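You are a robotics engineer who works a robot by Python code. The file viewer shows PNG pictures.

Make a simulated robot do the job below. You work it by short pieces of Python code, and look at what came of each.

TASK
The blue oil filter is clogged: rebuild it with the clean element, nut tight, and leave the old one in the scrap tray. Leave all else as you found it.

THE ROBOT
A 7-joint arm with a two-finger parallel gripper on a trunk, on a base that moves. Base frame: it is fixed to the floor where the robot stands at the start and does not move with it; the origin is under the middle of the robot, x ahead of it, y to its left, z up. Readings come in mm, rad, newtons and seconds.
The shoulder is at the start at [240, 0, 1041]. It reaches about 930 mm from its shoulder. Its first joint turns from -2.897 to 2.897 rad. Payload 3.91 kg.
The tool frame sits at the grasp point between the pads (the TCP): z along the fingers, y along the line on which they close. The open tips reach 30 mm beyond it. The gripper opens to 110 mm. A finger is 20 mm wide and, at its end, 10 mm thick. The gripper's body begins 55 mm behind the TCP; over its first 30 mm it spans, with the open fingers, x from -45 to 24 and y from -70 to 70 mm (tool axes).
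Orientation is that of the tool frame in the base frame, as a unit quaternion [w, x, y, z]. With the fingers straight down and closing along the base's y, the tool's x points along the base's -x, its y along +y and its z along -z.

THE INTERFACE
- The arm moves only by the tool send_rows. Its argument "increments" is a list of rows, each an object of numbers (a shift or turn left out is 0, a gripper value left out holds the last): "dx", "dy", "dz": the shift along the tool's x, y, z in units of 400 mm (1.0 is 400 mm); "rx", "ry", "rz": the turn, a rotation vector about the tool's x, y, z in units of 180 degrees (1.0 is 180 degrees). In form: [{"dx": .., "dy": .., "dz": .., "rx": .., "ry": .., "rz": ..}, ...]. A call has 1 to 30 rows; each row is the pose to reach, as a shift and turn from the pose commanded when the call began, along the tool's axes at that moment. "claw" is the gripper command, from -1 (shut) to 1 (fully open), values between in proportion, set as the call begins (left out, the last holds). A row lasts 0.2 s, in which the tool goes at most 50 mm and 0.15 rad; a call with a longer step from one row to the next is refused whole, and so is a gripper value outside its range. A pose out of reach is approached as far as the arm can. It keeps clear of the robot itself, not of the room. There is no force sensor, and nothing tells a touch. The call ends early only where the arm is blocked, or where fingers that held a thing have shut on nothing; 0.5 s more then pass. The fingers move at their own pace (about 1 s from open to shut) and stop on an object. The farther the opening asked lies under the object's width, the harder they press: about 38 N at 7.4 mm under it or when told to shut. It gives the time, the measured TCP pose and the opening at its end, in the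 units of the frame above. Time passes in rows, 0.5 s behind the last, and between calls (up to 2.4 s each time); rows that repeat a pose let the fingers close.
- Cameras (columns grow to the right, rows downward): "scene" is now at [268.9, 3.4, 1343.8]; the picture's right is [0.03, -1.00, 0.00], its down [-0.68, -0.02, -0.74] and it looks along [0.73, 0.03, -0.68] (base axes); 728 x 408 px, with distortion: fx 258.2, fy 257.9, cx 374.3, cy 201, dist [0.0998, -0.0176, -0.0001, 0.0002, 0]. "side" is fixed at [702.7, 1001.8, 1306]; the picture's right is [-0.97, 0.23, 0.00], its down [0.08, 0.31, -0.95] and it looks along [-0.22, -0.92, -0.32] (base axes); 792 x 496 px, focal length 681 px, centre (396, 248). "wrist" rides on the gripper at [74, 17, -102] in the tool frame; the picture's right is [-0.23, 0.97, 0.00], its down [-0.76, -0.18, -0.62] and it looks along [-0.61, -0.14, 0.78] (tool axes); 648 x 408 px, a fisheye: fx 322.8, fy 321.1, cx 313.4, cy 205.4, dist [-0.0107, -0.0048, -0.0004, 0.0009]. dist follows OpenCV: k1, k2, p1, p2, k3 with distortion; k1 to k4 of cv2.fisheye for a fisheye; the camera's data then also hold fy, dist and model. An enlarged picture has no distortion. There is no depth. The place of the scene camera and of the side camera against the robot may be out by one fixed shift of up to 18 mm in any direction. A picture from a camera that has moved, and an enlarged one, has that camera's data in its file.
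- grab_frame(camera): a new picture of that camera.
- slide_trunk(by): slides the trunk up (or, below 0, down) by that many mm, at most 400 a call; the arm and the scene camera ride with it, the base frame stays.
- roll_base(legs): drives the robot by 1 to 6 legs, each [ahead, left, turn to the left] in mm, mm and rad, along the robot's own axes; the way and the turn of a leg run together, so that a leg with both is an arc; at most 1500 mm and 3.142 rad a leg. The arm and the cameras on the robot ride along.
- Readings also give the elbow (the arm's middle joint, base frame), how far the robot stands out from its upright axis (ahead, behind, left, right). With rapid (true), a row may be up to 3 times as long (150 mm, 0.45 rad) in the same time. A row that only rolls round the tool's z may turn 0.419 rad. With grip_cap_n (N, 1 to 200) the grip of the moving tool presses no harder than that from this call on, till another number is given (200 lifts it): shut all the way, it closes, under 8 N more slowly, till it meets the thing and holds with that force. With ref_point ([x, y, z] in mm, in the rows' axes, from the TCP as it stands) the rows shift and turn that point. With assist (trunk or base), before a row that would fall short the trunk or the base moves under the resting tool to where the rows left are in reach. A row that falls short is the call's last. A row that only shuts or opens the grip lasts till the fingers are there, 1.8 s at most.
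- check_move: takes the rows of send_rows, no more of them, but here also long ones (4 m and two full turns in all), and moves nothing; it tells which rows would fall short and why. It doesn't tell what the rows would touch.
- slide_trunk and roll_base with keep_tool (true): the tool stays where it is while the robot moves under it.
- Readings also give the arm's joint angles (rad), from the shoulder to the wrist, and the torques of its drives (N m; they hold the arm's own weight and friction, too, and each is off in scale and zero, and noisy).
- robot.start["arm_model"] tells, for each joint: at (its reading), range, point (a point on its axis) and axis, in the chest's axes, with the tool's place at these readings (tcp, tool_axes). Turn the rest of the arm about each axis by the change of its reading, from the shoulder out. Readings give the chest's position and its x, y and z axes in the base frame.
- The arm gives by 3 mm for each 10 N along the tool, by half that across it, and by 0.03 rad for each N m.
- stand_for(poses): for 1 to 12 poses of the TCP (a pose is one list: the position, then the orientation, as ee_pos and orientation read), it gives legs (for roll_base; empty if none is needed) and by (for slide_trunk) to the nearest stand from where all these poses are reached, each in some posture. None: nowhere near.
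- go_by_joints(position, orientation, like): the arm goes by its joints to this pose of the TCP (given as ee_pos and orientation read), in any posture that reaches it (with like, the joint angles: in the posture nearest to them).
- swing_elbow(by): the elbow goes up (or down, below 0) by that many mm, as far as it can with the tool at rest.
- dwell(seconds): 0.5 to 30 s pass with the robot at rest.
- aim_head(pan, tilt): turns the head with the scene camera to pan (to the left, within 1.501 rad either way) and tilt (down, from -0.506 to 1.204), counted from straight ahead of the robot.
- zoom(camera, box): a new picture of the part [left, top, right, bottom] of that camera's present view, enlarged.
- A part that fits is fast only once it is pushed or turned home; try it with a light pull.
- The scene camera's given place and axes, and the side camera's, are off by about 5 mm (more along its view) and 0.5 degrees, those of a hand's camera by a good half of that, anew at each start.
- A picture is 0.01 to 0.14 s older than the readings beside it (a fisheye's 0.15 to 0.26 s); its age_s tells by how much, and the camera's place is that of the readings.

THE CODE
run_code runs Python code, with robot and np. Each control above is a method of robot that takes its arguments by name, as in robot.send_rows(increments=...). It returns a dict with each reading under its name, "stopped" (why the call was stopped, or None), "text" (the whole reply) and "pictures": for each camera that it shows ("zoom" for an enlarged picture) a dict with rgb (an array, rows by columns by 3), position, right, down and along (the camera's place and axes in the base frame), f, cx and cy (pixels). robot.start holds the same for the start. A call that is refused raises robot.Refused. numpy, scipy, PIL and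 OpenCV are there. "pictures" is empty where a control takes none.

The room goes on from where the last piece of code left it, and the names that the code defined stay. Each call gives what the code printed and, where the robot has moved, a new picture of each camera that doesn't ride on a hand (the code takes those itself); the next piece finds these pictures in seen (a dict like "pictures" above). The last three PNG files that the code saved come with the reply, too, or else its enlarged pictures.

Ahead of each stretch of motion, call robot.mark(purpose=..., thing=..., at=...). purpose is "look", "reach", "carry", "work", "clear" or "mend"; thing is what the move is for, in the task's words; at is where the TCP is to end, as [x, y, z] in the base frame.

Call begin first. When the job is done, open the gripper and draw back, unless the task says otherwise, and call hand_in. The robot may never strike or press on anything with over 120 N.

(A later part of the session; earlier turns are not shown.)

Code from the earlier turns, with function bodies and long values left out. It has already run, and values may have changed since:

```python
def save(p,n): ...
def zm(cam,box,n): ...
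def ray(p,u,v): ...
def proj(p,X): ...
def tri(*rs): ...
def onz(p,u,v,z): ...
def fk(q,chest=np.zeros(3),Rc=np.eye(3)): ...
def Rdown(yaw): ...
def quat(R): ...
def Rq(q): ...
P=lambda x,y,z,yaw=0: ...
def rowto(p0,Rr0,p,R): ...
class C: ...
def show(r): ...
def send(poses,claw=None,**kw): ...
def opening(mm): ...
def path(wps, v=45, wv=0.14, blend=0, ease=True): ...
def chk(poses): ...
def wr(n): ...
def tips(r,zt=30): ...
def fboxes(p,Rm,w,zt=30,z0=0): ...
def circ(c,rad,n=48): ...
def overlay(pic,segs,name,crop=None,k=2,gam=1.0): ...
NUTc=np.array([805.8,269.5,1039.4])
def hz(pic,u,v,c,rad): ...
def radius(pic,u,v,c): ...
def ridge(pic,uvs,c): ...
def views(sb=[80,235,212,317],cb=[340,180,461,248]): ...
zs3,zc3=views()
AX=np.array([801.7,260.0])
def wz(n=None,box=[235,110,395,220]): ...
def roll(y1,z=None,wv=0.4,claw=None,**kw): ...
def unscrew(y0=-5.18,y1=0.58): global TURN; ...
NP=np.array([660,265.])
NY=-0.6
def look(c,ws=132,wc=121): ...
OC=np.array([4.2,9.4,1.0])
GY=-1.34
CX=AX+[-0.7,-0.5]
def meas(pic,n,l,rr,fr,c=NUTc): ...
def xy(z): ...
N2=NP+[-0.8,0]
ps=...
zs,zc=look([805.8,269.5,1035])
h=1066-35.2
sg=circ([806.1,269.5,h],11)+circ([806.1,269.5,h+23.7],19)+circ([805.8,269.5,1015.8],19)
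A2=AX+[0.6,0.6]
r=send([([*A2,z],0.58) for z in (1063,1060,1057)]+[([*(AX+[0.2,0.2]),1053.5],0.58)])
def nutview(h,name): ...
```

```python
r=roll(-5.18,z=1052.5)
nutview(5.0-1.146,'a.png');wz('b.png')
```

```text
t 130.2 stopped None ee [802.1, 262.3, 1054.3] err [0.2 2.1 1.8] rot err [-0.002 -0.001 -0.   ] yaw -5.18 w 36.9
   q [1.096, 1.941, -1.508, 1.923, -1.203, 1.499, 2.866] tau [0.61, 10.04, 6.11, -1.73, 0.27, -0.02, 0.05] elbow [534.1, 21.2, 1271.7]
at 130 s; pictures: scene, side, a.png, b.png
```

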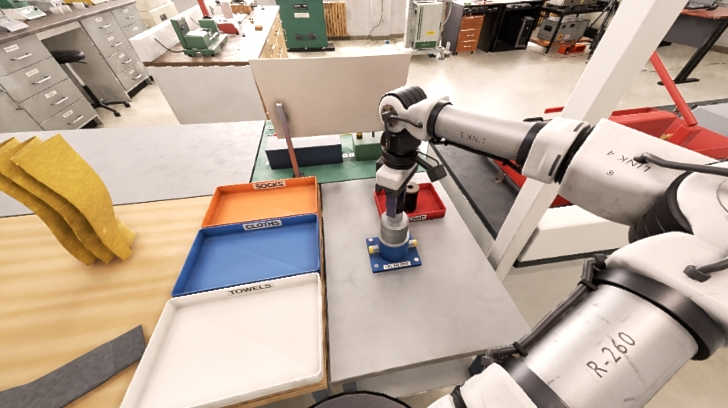

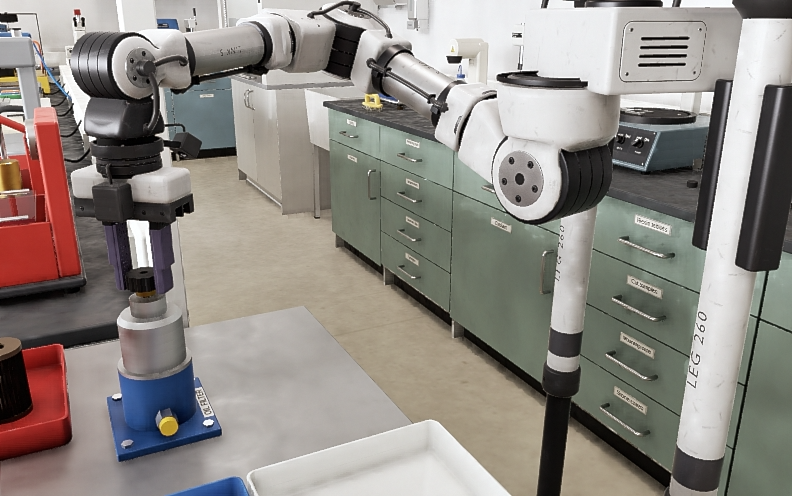

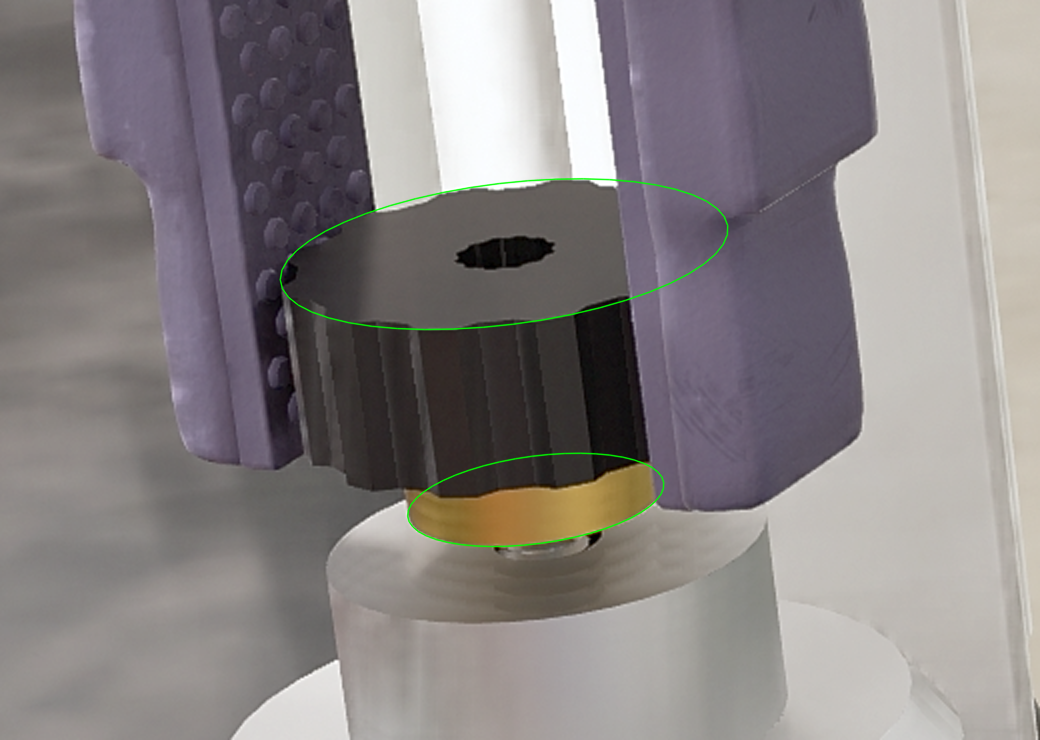

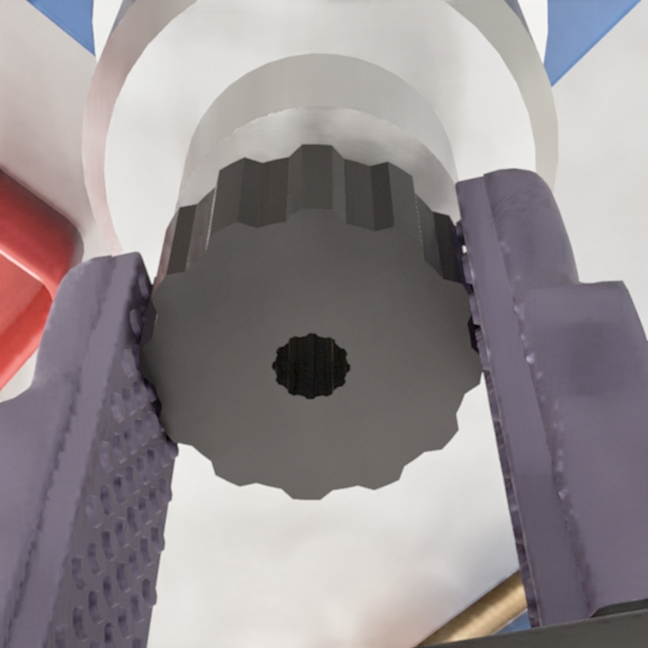

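```python
ON=5.76
def height(): return 5.0-ON/2/np.pi*1.25
def screw(y0=0.58,y1=-5.18):
    global ON
    zg=1051+height()
    send([([*AX,C.p[2]],C.yaw)],claw=opening(50))
    roll(y0,z=zg)
    send([(C.p,C.yaw)],claw=-1)
    r=roll(y1,z=zg-1.3);ON+=y0-y1
    return r
for n in 'abc':
    r=screw();nutview(height(),n+'.png');print('turns',ON/2/np.pi)
    if r['stopped'] or abs(r['joint torques'][6])>0.3: break
```

```text
t 130.9 stopped None ee [801.7, 261.5, 1054.2] err [0.  1.5 1.7] rot err [ 0.002  0.001 -0.005] yaw -5.18 w 49.6
   q [1.098, 1.941, -1.51, 1.925, -1.203, 1.497, 2.868] tau [0.45, 9.97, 7.09, -1.44, -0.03, -0.02, 0.01] elbow [534.1, 21.2, 1271.7]
t 134.5 stopped None ee [800.5, 261.2, 1055.9] err [-1.2    1.2    1.046] rot err [ 0.002 -0.001  0.002] yaw 0.58 w 49.6
   q [1.063, 1.696, -1.339, 1.925, -1.368, 1.738, -2.829] tau [0.75, 11.31, 7.37, -0.72, 0.05, -0.01, 0.09] elbow [549.8, 5.1, 1190.1]
t 135.7 stopped None ee [800.5, 261.1, 1055.9] err [-1.2    1.1    1.046] rot err [ 0.005 -0.003  0.   ] yaw 0.58 w 36.7
   q [1.063, 1.696, -1.339, 1.925, -1.37, 1.738, -2.829] tau [-0.58, 11.09, 7.35, -0.17, 0.32, -0.09, 0.0] elbow [549.8, 5.1, 1190.1]
t 139.3 stopped None ee [801.2, 261.4, 1055.1] err [-0.5    1.4    1.546] rot err [ 0.001 -0.002 -0.005] yaw -5.18 w 36.7
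   q [1.1, 1.93, -1.501, 1.925, -1.21, 1.508, 2.871] tau [0.37, 10.07, 5.6, -1.19, 0.05, 0.15, 0.11] elbow [533.8, 15.9, 1270.2]
turns 1.8334649444186342
t 140.0 stopped None ee [801.0, 261.1, 1053.6] err [-0.7    1.1    0.046] rot err [ 0.003 -0.001 -0.   ] yaw -5.18 w 50.6
   q [1.1, 1.929, -1.503, 1.927, -1.211, 1.508, 2.868] tau [0.31, 10.06, 7.14, -1.88, -0.08, 0.0, -0.04] elbow [533.8, 15.9, 1270.2]
t 143.7 stopped None ee [800.9, 260.9, 1053.9] err [-0.8    0.9    0.192] rot err [-0.001 -0.002  0.   ] yaw 0.58 w 50.6
   q [1.059, 1.681, -1.333, 1.93, -1.384, 1.751, -2.822] tau [0.88, 10.67, 7.79, -0.52, 0.11, -0.17, 0.12] elbow [556.3, 3.7, 1188.7]
t 144.8 stopped None ee [801.3, 259.7, 1055.3] err [-0.4   -0.3    1.592] rot err [ 0.002 -0.006 -0.002] yaw 0.58 w 36.6
   q [1.061, 1.679, -1.332, 1.93, -1.386, 1.749, -2.822] tau [-0.91, 10.58, 7.28, -0.49, 0.46, -0.07, 0.07] elbow [553.0, 5.8, 1186.2]
t 148.4 stopped None ee [801.4, 260.4, 1053.8] err [-0.3    0.4    1.392] rot err [-0.002 -0.001 -0.002] yaw -5.18 w 36.6
   q [1.1, 1.972, -1.532, 1.927, -1.182, 1.468, 2.857] tau [-1.51, 10.04, 7.18, -1.72, 0.74, -0.46, 0.11] elbow [531.5, 21.2, 1281.9]
turns 2.7501974166279517
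t 149.1 stopped None ee [800.8, 261.1, 1052.9] err [-0.9    1.1    0.492] rot err [0.    0.    0.001] yaw -5.18 w 50.7
   q [1.098, 1.97, -1.532, 1.929, -1.182, 1.468, 2.854] tau [0.29, 9.48, 7.44, -1.81, -0.14, 0.04, 0.0] elbow [532.5, 22.5, 1282.1]
t 152.7 stopped None ee [801.6, 260.8, 1054.8] err [-0.1    0.8    2.238] rot err [-0.001 -0.004  0.002] yaw 0.58 w 50.7
   q [1.056, 1.665, -1.323, 1.93, -1.396, 1.765, -2.82] tau [-0.12, 11.34, 7.16, -0.66, 0.01, 0.03, 0.1] elbow [554.5, 4.1, 1183.7]
t 153.9 stopped None ee [800.4, 260.9, 1053.6] err [-1.3    0.9    1.038] rot err [ 0.002 -0.006  0.   ] yaw 0.58 w 36.9
   q [1.058, 1.665, -1.323, 1.93, -1.395, 1.765, -2.822] tau [0.45, 11.25, 7.35, -0.56, -0.07, -0.05, 0.16] elbow [554.5, 4.1, 1183.7]
t 157.6 stopped None ee [801.6, 261.2, 1053.6] err [-0.1    1.2    2.338] rot err [-0.002 -0.001 -0.007] yaw -5.18 w 36.9
   q [1.098, 1.941, -1.513, 1.927, -1.204, 1.496, 2.871] tau [-0.87, 9.97, 6.75, -1.24, 0.66, -0.47, 0.14] elbow [531.6, 20.8, 1272.2]
turns 3.6669298888372683
at 158 s; pictures: scene, side, a.png, b.png, c.png
```

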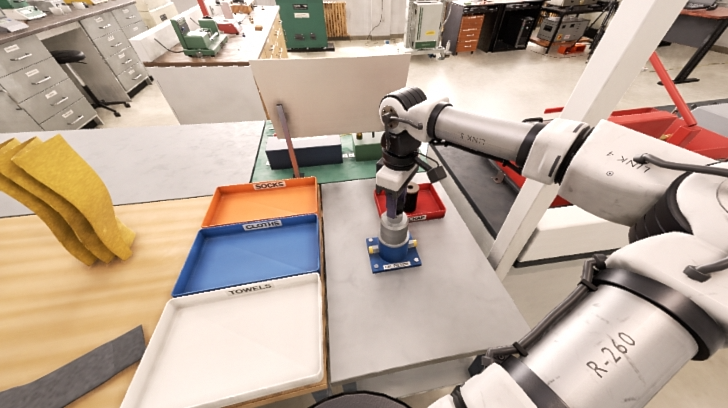

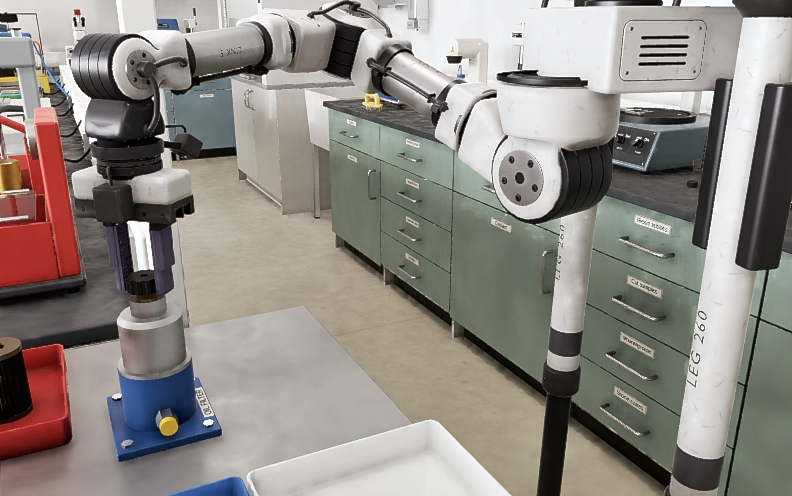

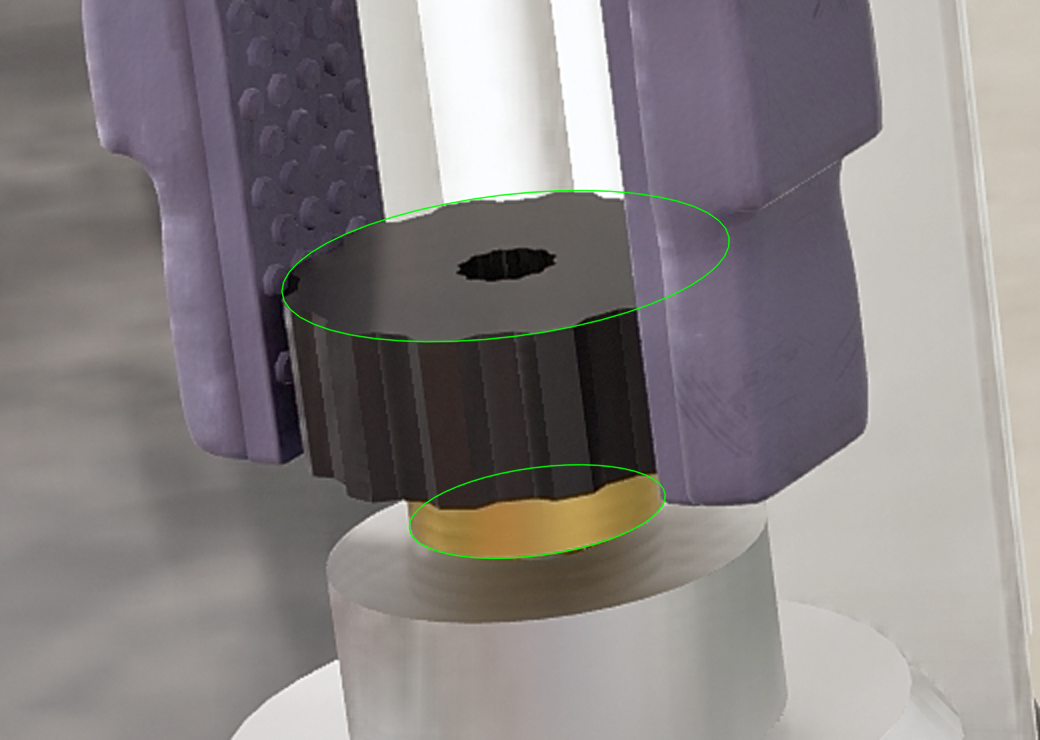

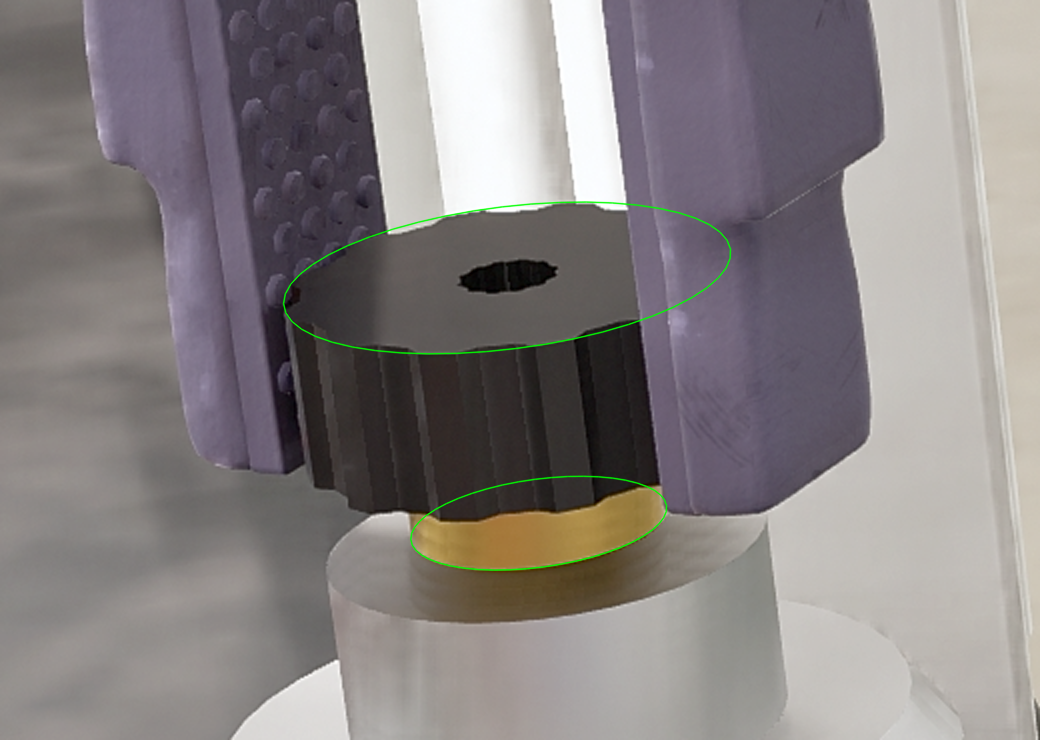

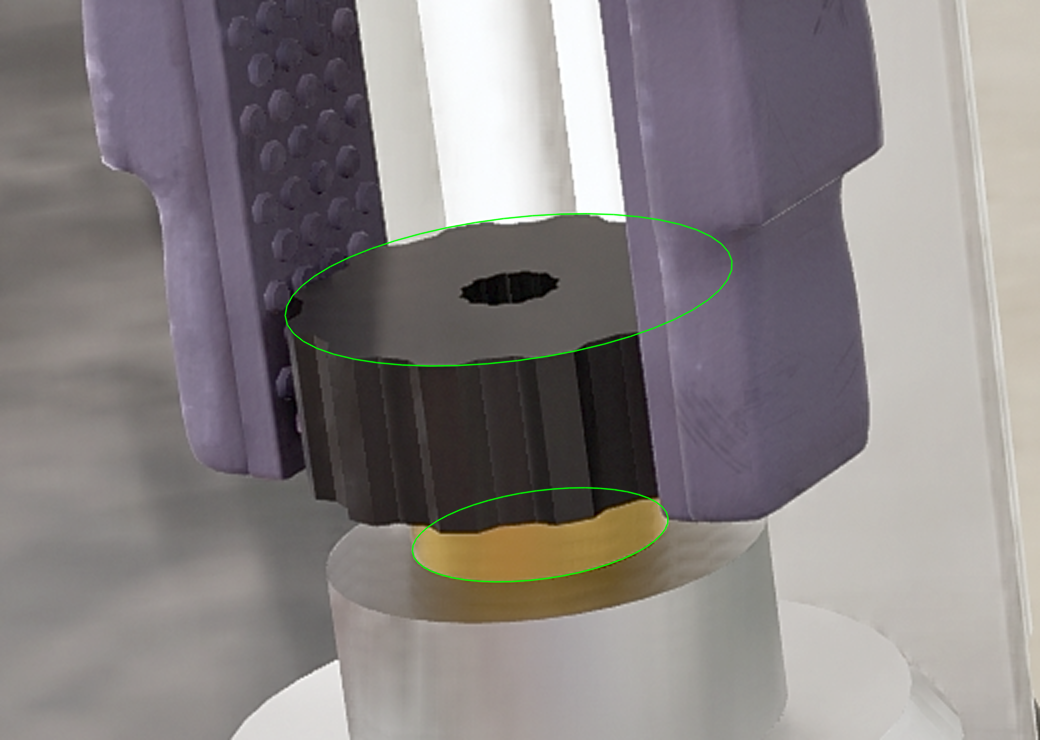

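```python
robot.mark(purpose='work',thing='nut of the blue oil filter: tighten',at=[*AX,1050])
Y0=-5.18+np.radians(210)
send([(C.p,C.yaw)],claw=opening(50))
roll(Y0,z=1050)
send([(C.p,C.yaw)],claw=-1)
wz('a.png')
p=np.array([*AX,1049.5])
r=send([(p,Y0-a) for a in (0.14,0.5,0.9,1.3,1.6,1.8,1.95,2.05,2.12)])
wz('b.png');nutview(0,'c.png')
```

```text
t 158.5 stopped None ee [801.2, 261.9, 1052.3] err [-0.5    1.9    1.038] rot err [ 0.001 -0.002 -0.   ] yaw -5.18 w 49.8
   q [1.096, 1.939, -1.513, 1.929, -1.206, 1.496, 2.866] tau [0.52, 9.84, 6.93, -1.89, -0.03, 0.03, 0.01] elbow [534.1, 17.0, 1273.1]
t 161.2 stopped None ee [802.0, 260.7, 1050.8] err [0.3 0.7 0.8] rot err [0.003 0.    0.003] yaw -1.515 w 49.8
   q [1.072, 1.721, -1.372, 1.929, -1.356, 1.698, -0.744] tau [-0.37, 11.28, 7.59, -0.75, -0.05, -0.03, 0.13] elbow [549.2, 6.8, 1203.0]
t 162.6 stopped None ee [801.9, 260.9, 1051.2] err [0.2 0.9 1.2] rot err [0.003 0.    0.003] yaw -1.515 w 36.8
   q [1.072, 1.723, -1.372, 1.929, -1.356, 1.698, -0.744] tau [0.42, 10.81, 6.86, -0.87, 0.0, -0.04, 0.06] elbow [551.0, 2.2, 1203.7]
t 164.8 stopped None ee [802.0, 260.8, 1051.0] err [0.3 0.8 1.5] rot err [-0.    -0.002 -0.004] yaw -3.635 w 36.8
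   q [1.098, 1.904, -1.492, 1.932, -1.232, 1.524, 1.335] tau [0.39, 10.39, 7.02, -1.59, 0.03, 0.02, 0.17] elbow [531.8, 15.6, 1259.1]
at 165 s; pictures: scene, side, a.png, b.png, c.png
```

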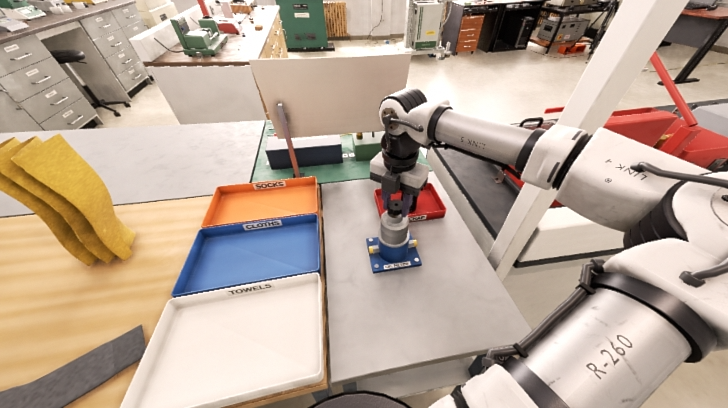

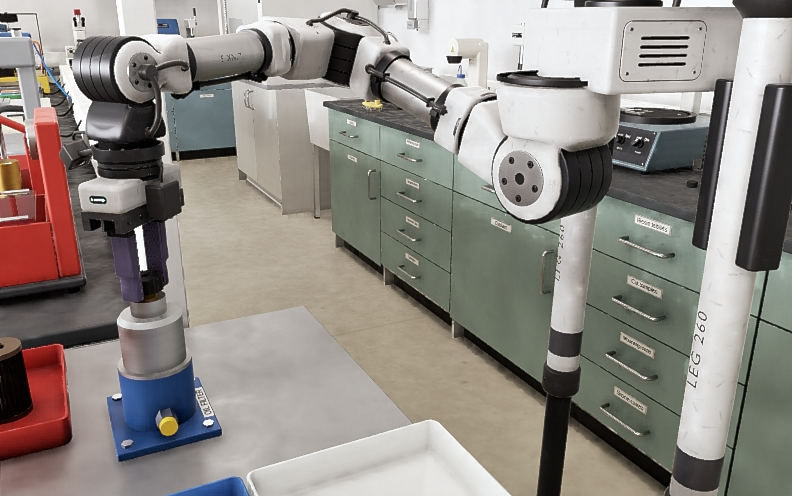

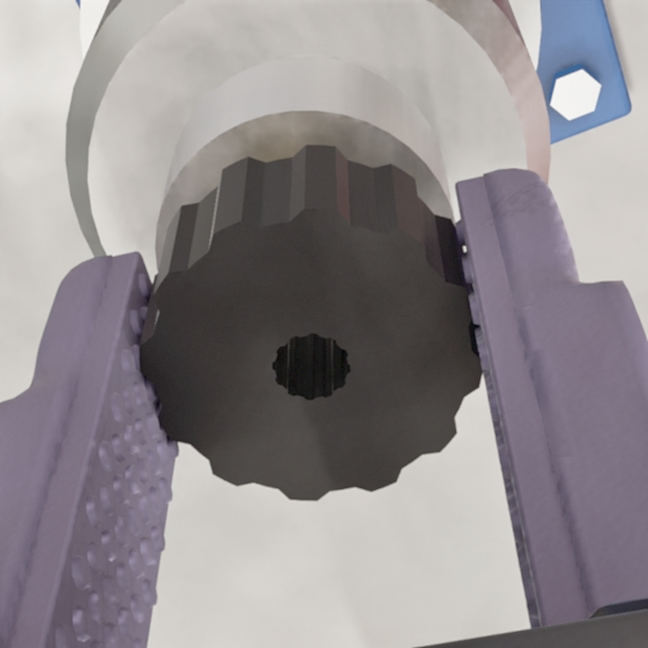

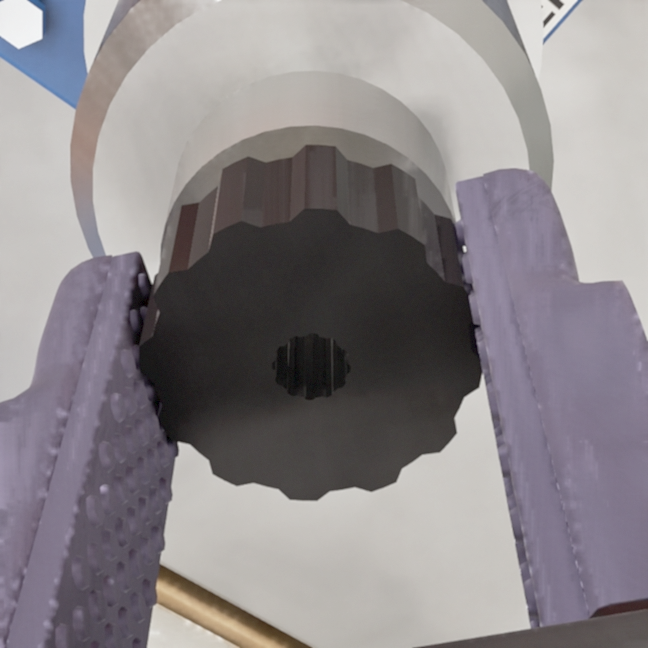

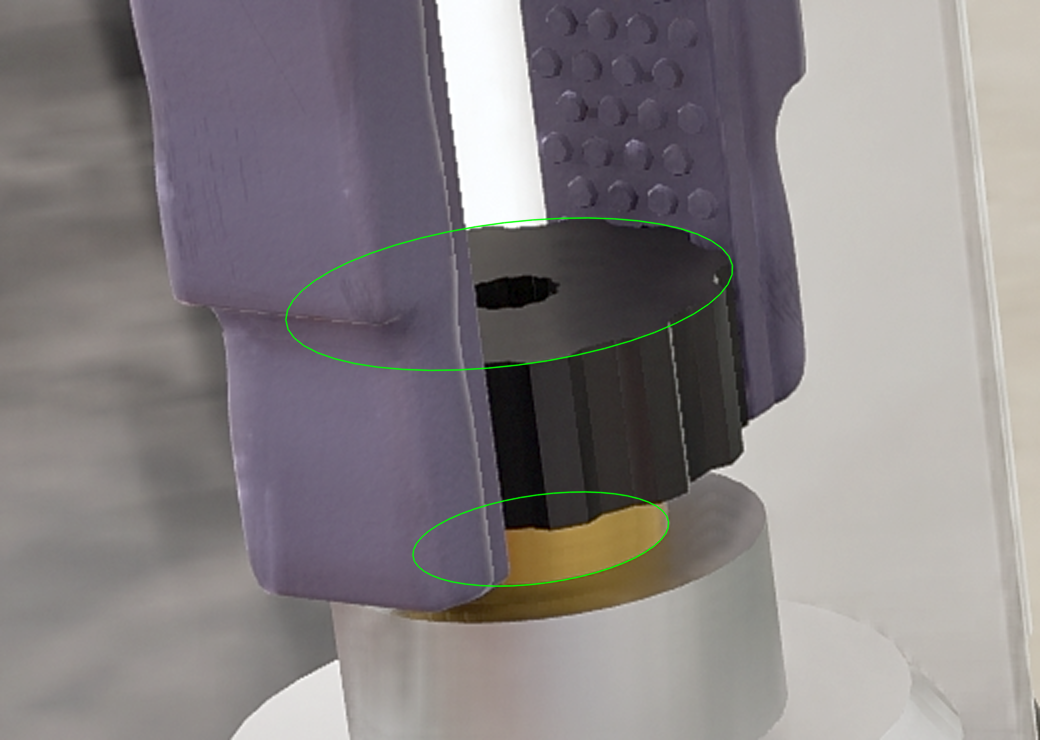

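```python
for i in range(3):
    y=C.yaw
    r=send([(p,y-0.1),(p,y-0.2),(p,y-0.3)])
    if r['stopped'] or r['joint torques'][6]>0.45 or r['gripper_width']>37.4: break
wz('b.png');nutview(0,'c.png')
```

```text
t 165.7 stopped None ee [802.1, 261.0, 1050.9] err [0.4 1.  1.4] rot err [-0.001 -0.002  0.011] yaw -3.935 w 36.8
   q [1.093, 1.878, -1.477, 1.932, -1.251, 1.548, 1.632] tau [1.53, 10.67, 7.18, -1.48, -0.2, -0.01, 0.66] elbow [539.0, 16.2, 1254.8]
at 166 s; pictures: scene, side, b.png, c.png
```

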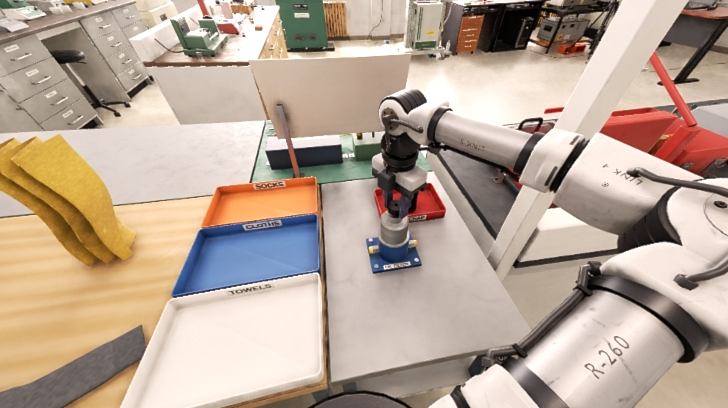

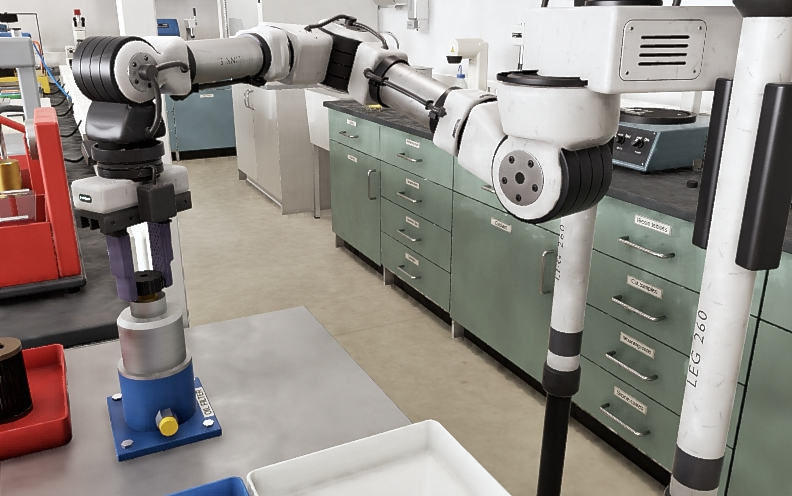

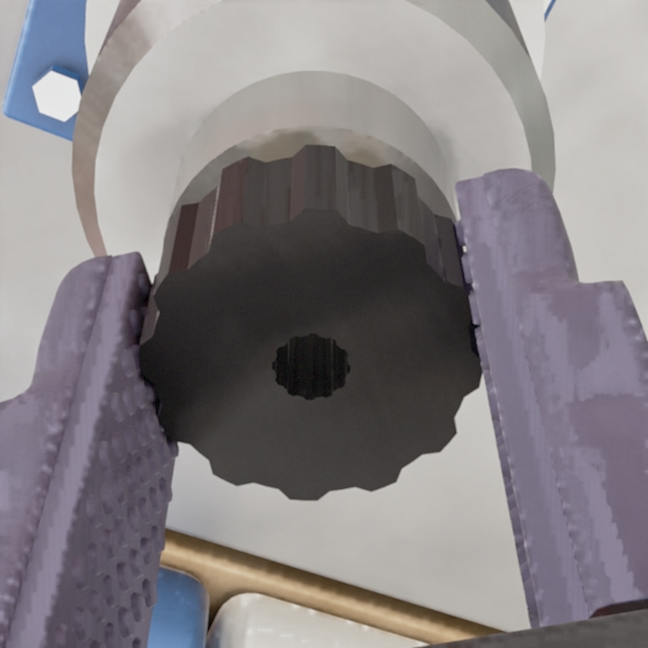

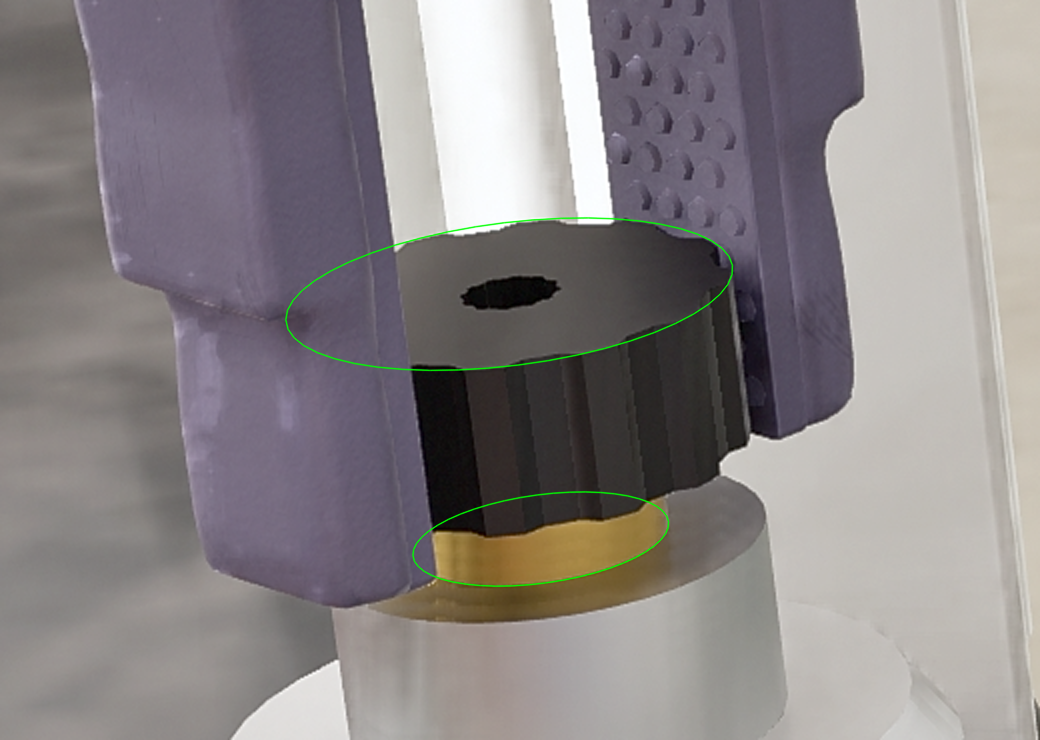

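```python
def hole(z):
    g=z['rgb'].astype(float).mean(2)[230:263,350:420]
    bg=np.median(np.r_[g[:5,20:50].ravel(),g[-5:,20:50].ravel()]);fg=np.median(g[13:20,25:45])
    m=np.clip(((bg-g)/(bg-fg)-0.3)/0.4,0,1);yy,xx=np.mgrid[:g.shape[0],:g.shape[1]]
    return (m*xx).sum()/m.sum(),(m*yy).sum()/m.sum(),m.sum()
print('start',hole(zs3))
for i in range(3): print('now',hole(views()[0]))
```

```text
start (np.float64(34.552504939455), np.float64(15.922609499403357), np.float64(604.9585798816568))
now (np.float64(34.532830958570536), np.float64(15.966474711244203), np.float64(602.9563492063492))
now (np.float64(34.54085368412219), np.float64(15.96490537932192), np.float64(603.3417721518988))
now (np.float64(34.53402388598535), np.float64(15.97002182902), np.float64(603.0759493670887))
at 166 s; pictures: 272_zoom.png, 273_zoom.png, 274_zoom.png
```

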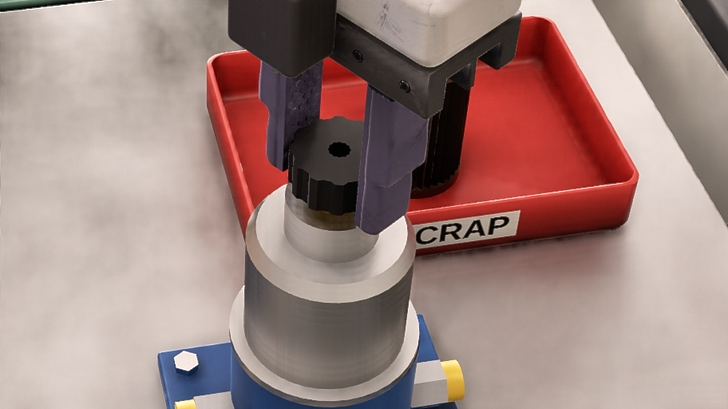

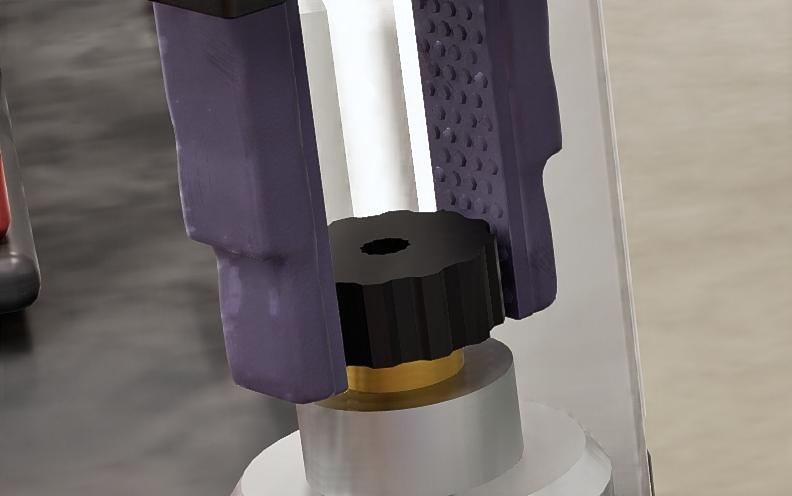

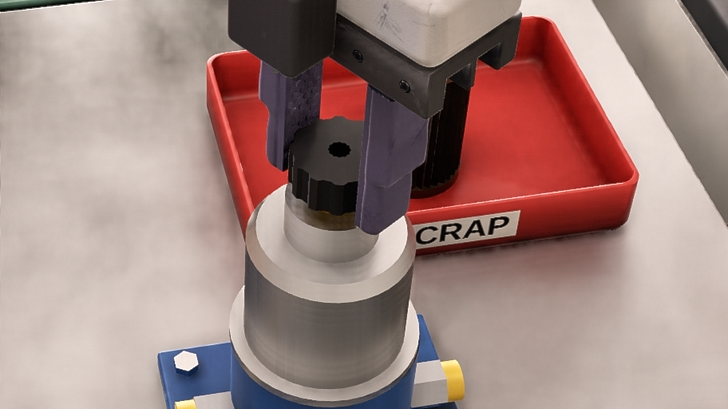

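```python
y=C.yaw
r=send([(p,y-0.05),(p,y-0.09)])
wz('b.png');z=nutview(0,'c.png');print(hole(z))
```

```text
t 166.3 stopped None ee [802.2, 260.9, 1050.9] err [0.5 0.9 1.4] rot err [ 0.002 -0.001  0.019] yaw -4.025 w 36.9
   q [1.094, 1.888, -1.484, 1.93, -1.244, 1.538, 1.712] tau [1.39, 10.94, 6.95, -2.07, 0.02, -0.09, 0.71] elbow [538.0, 15.1, 1255.8]
(np.float64(34.58828147900003), np.float64(15.968452954231397), np.float64(604.5822784810127))
at 166 s; pictures: scene, side, b.png, c.png
```

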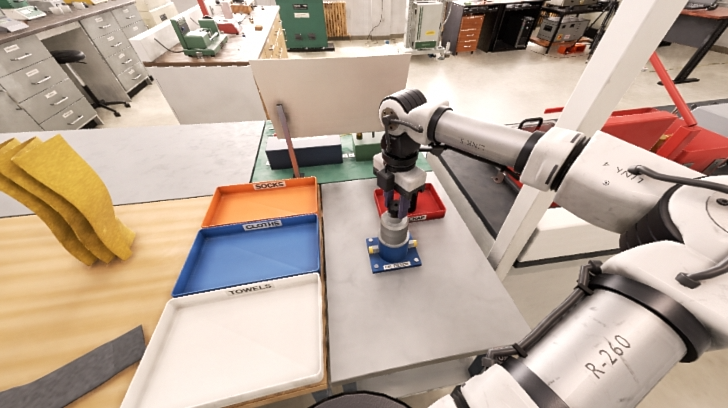

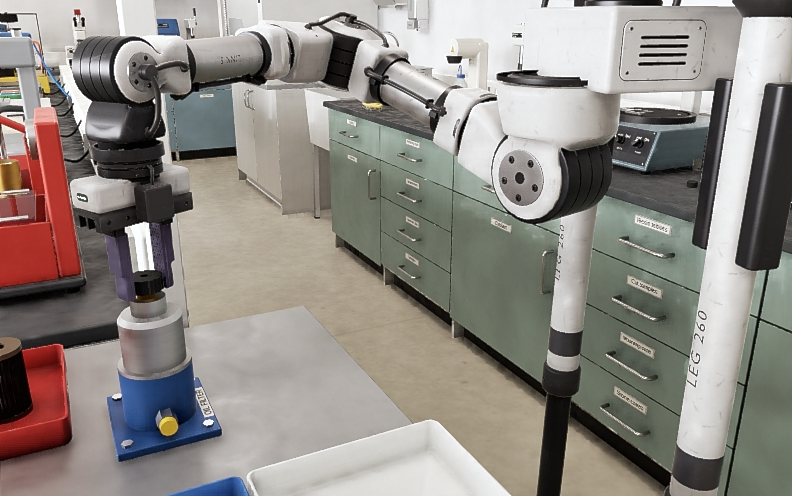

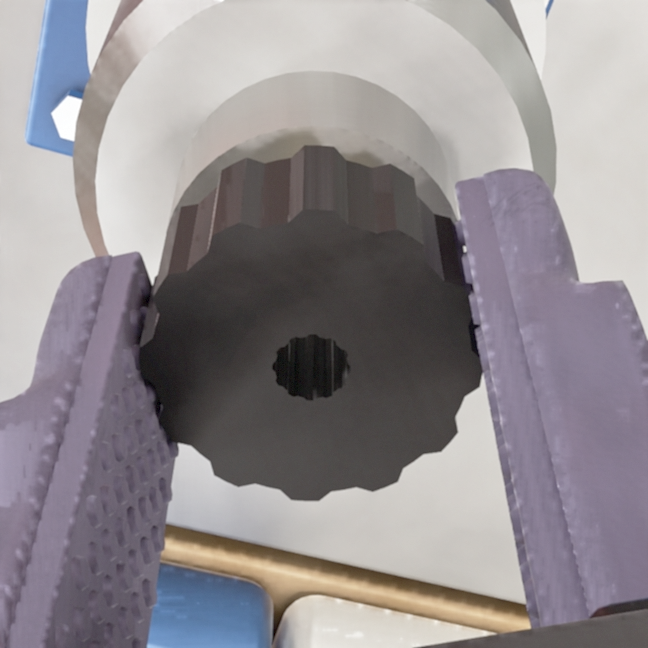

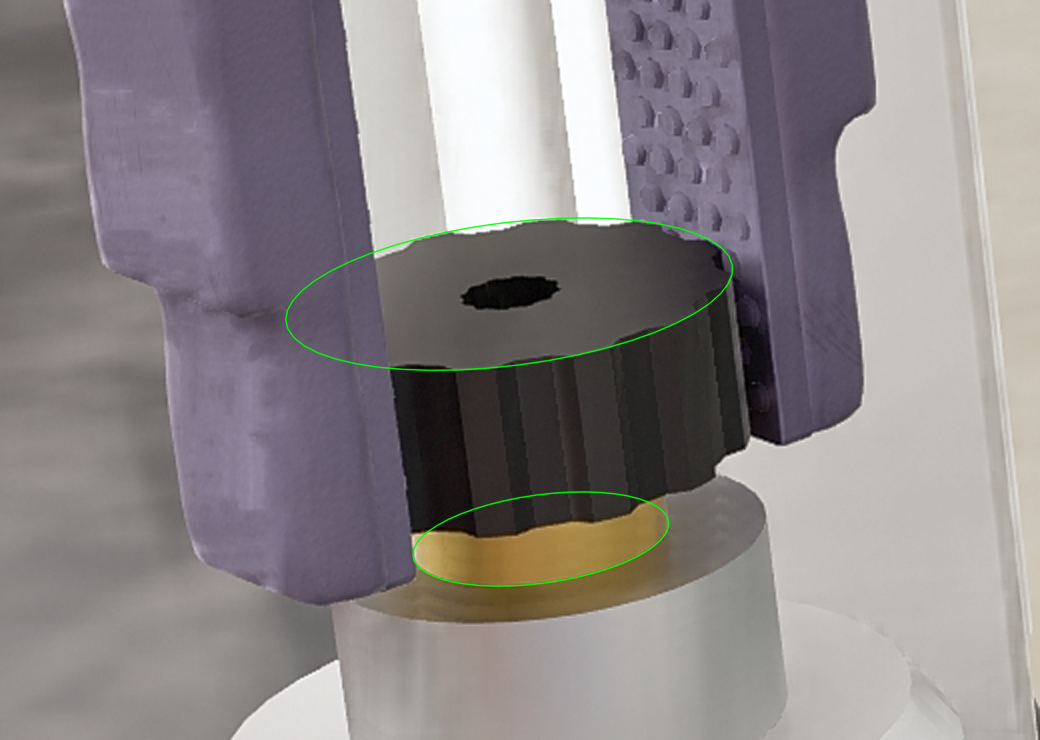

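```python
y=C.yaw
r=send([(p,y-0.06),(p,y-0.12)])
wz('b.png');z=nutview(0,'c.png');print(hole(z))
```

```text
t 166.9 stopped None ee [802.2, 261.1, 1050.9] err [0.5 1.1 1.4] rot err [-0.001 -0.002  0.012] yaw -4.145 w 36.5
   q [1.096, 1.904, -1.492, 1.93, -1.234, 1.524, 1.833] tau [0.88, 11.0, 6.48, -1.75, 0.08, 0.01, 0.43] elbow [534.6, 16.1, 1260.1]
(np.float64(34.601052372608194), np.float64(15.988070432647655), np.float64(607.2225609756097))
at 167 s; pictures: scene, side, b.png, c.png
```

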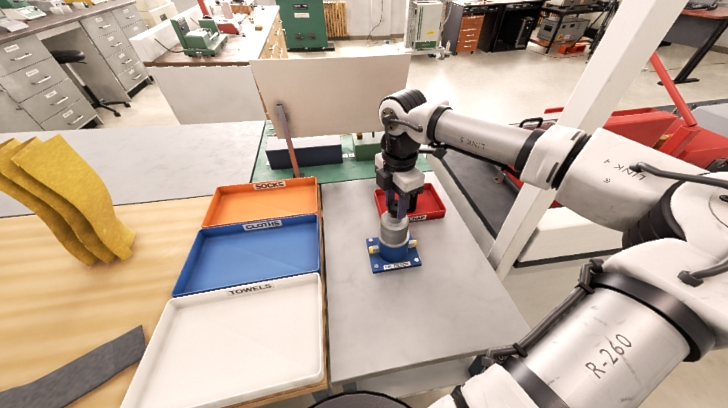

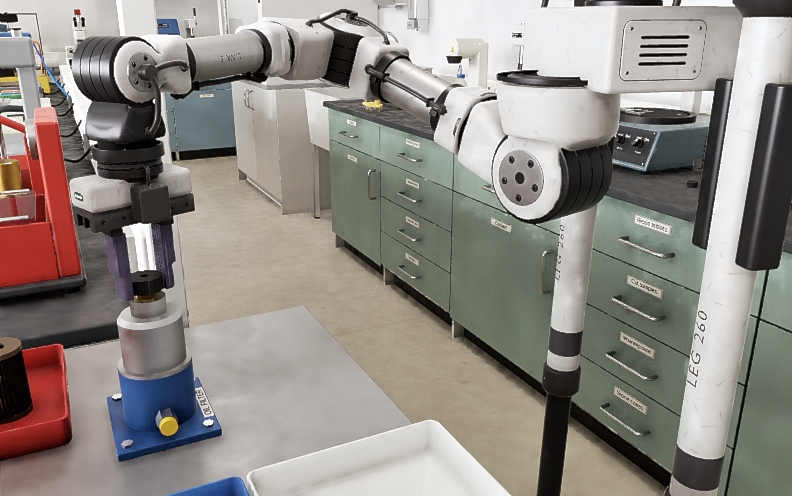

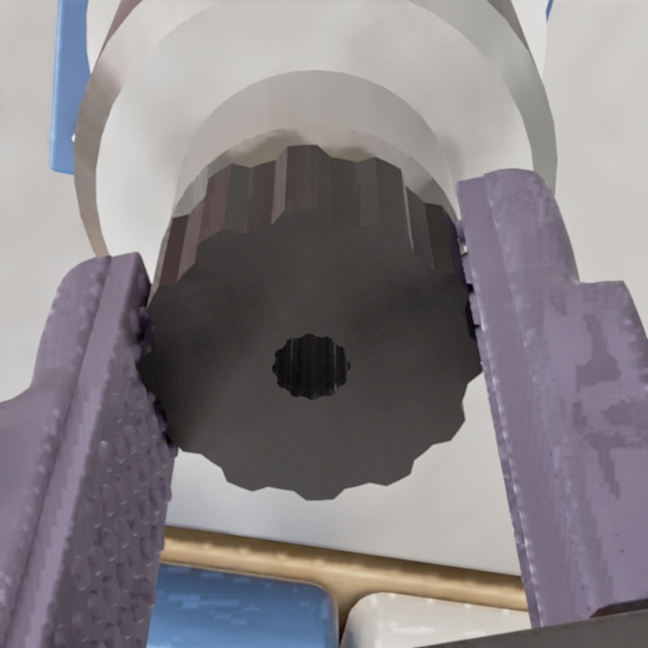

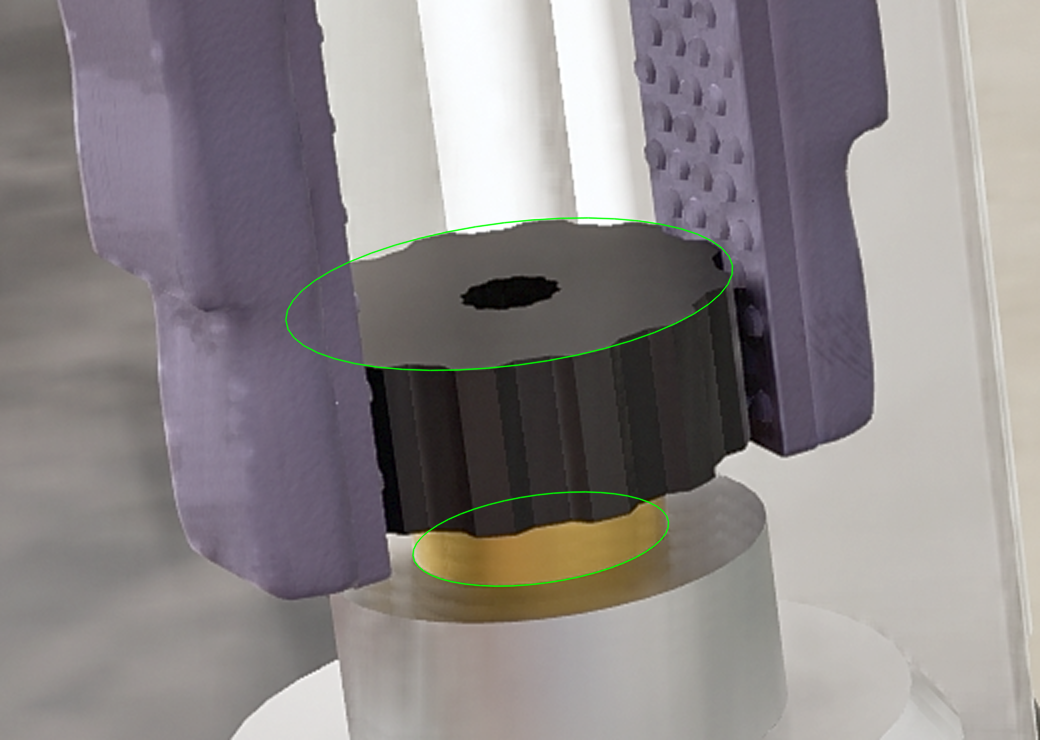

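```python
robot.mark(purpose='clear',thing='nut of the blue oil filter',at=[745,200,1160])
send([(C.p,C.yaw)],claw=opening(64))
r=send(path([([*AX,1115],C.yaw),([745,200,1160],C.yaw)],blend=[25],v=38),claw=1)
zs,zc=look([850,269.5,950],330,200)
save(zs,'a.png');save(zc,'b.png');z=nutview(0,'c.png');print(hole(z))
```

```text
t 167.6 stopped None ee [802.1, 261.0, 1050.8] err [0.4 1.  1.3] rot err [-0.003 -0.001  0.004] yaw -4.145 w 64.3
   q [1.096, 1.904, -1.494, 1.932, -1.232, 1.522, 1.841] tau [-0.04, 10.73, 6.97, -1.92, 0.02, -0.07, 0.11] elbow [534.6, 16.1, 1260.1]
t 169.3 stopped None ee [744.4, 200.8, 1159.5] err [-0.6  0.8 -0.5] rot err [ 0.002 -0.005  0.002] yaw -4.145 w 110.1
   q [1.316, 1.929, -1.194, 1.944, -1.094, 1.763, 1.745] tau [-0.33, 9.85, 6.25, -2.48, 0.04, 0.01, 0.01] elbow [467.0, -16.0, 1276.4]
(np.float64(34.5074713265527), np.float64(16.01030080069249), np.float64(600.1298701298701))
at 169 s; pictures: scene, side, a.png, b.png, c.png
```

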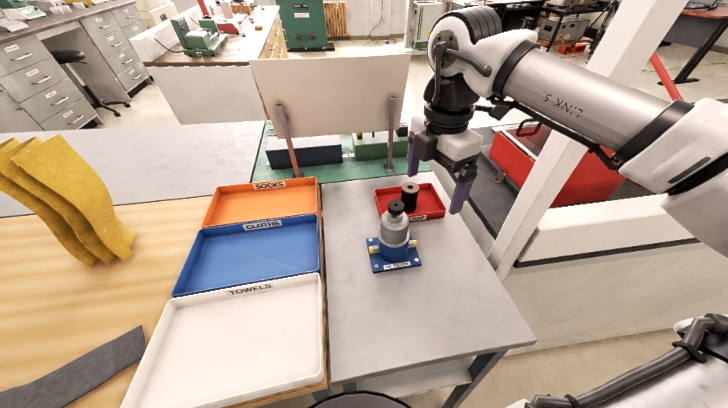

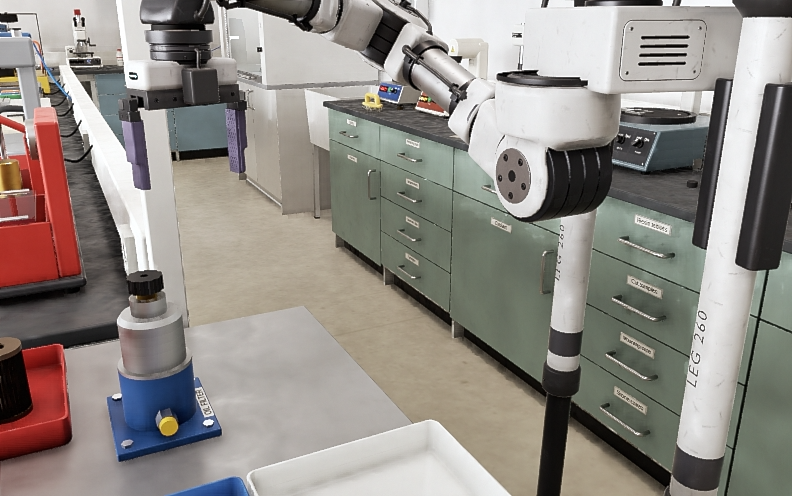

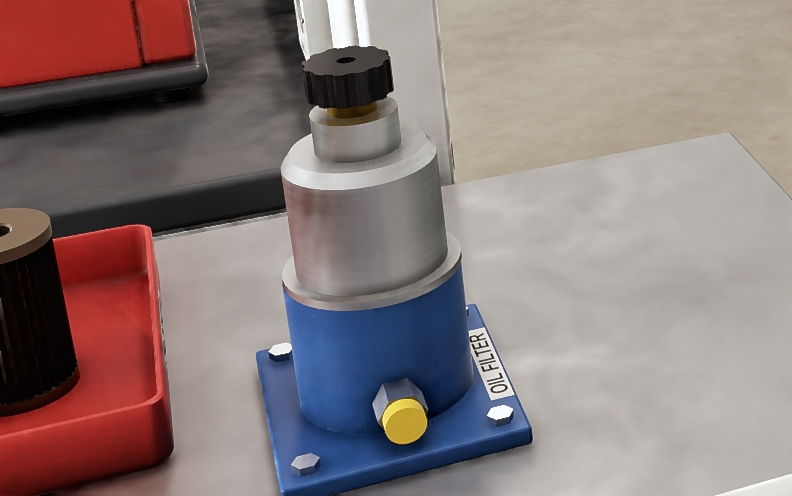

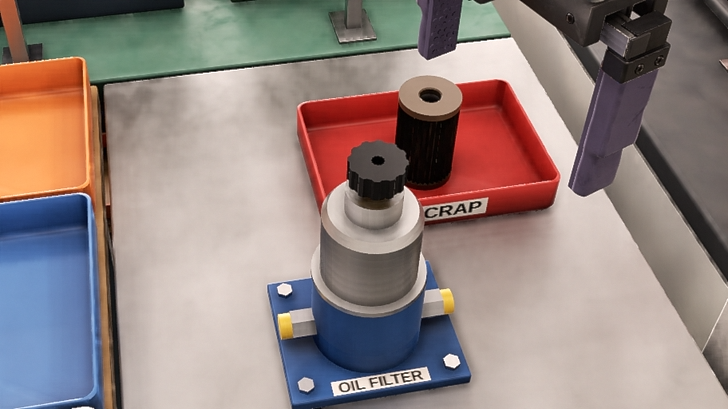

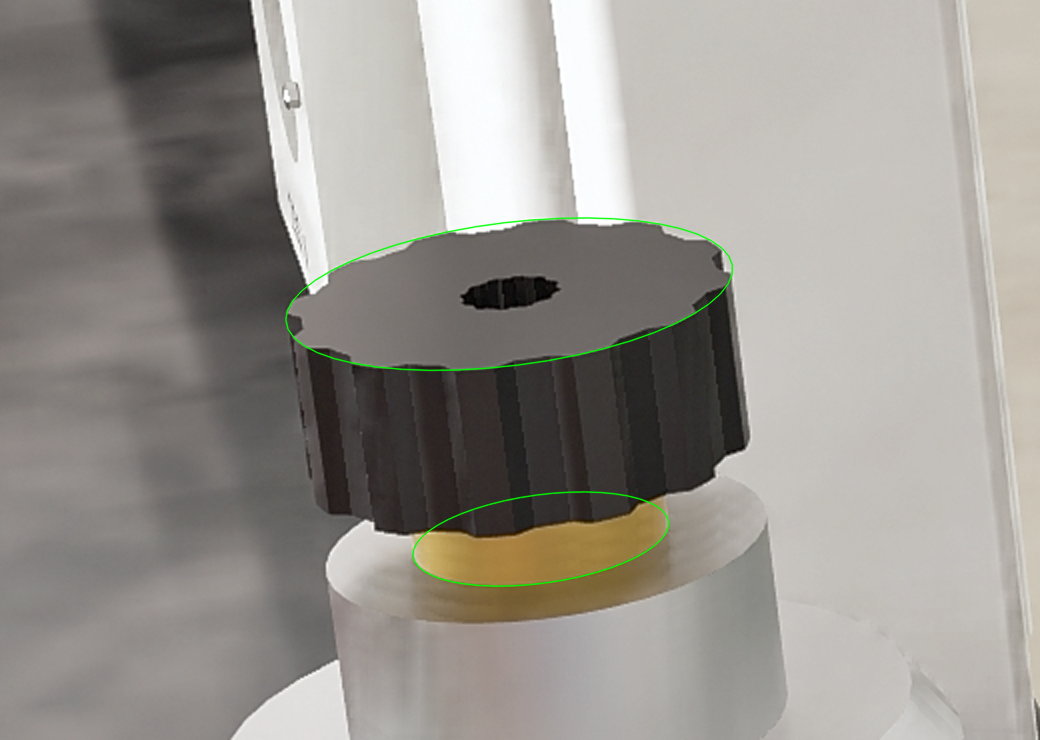

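Request:
hand_in()

```text
Handed in.
```

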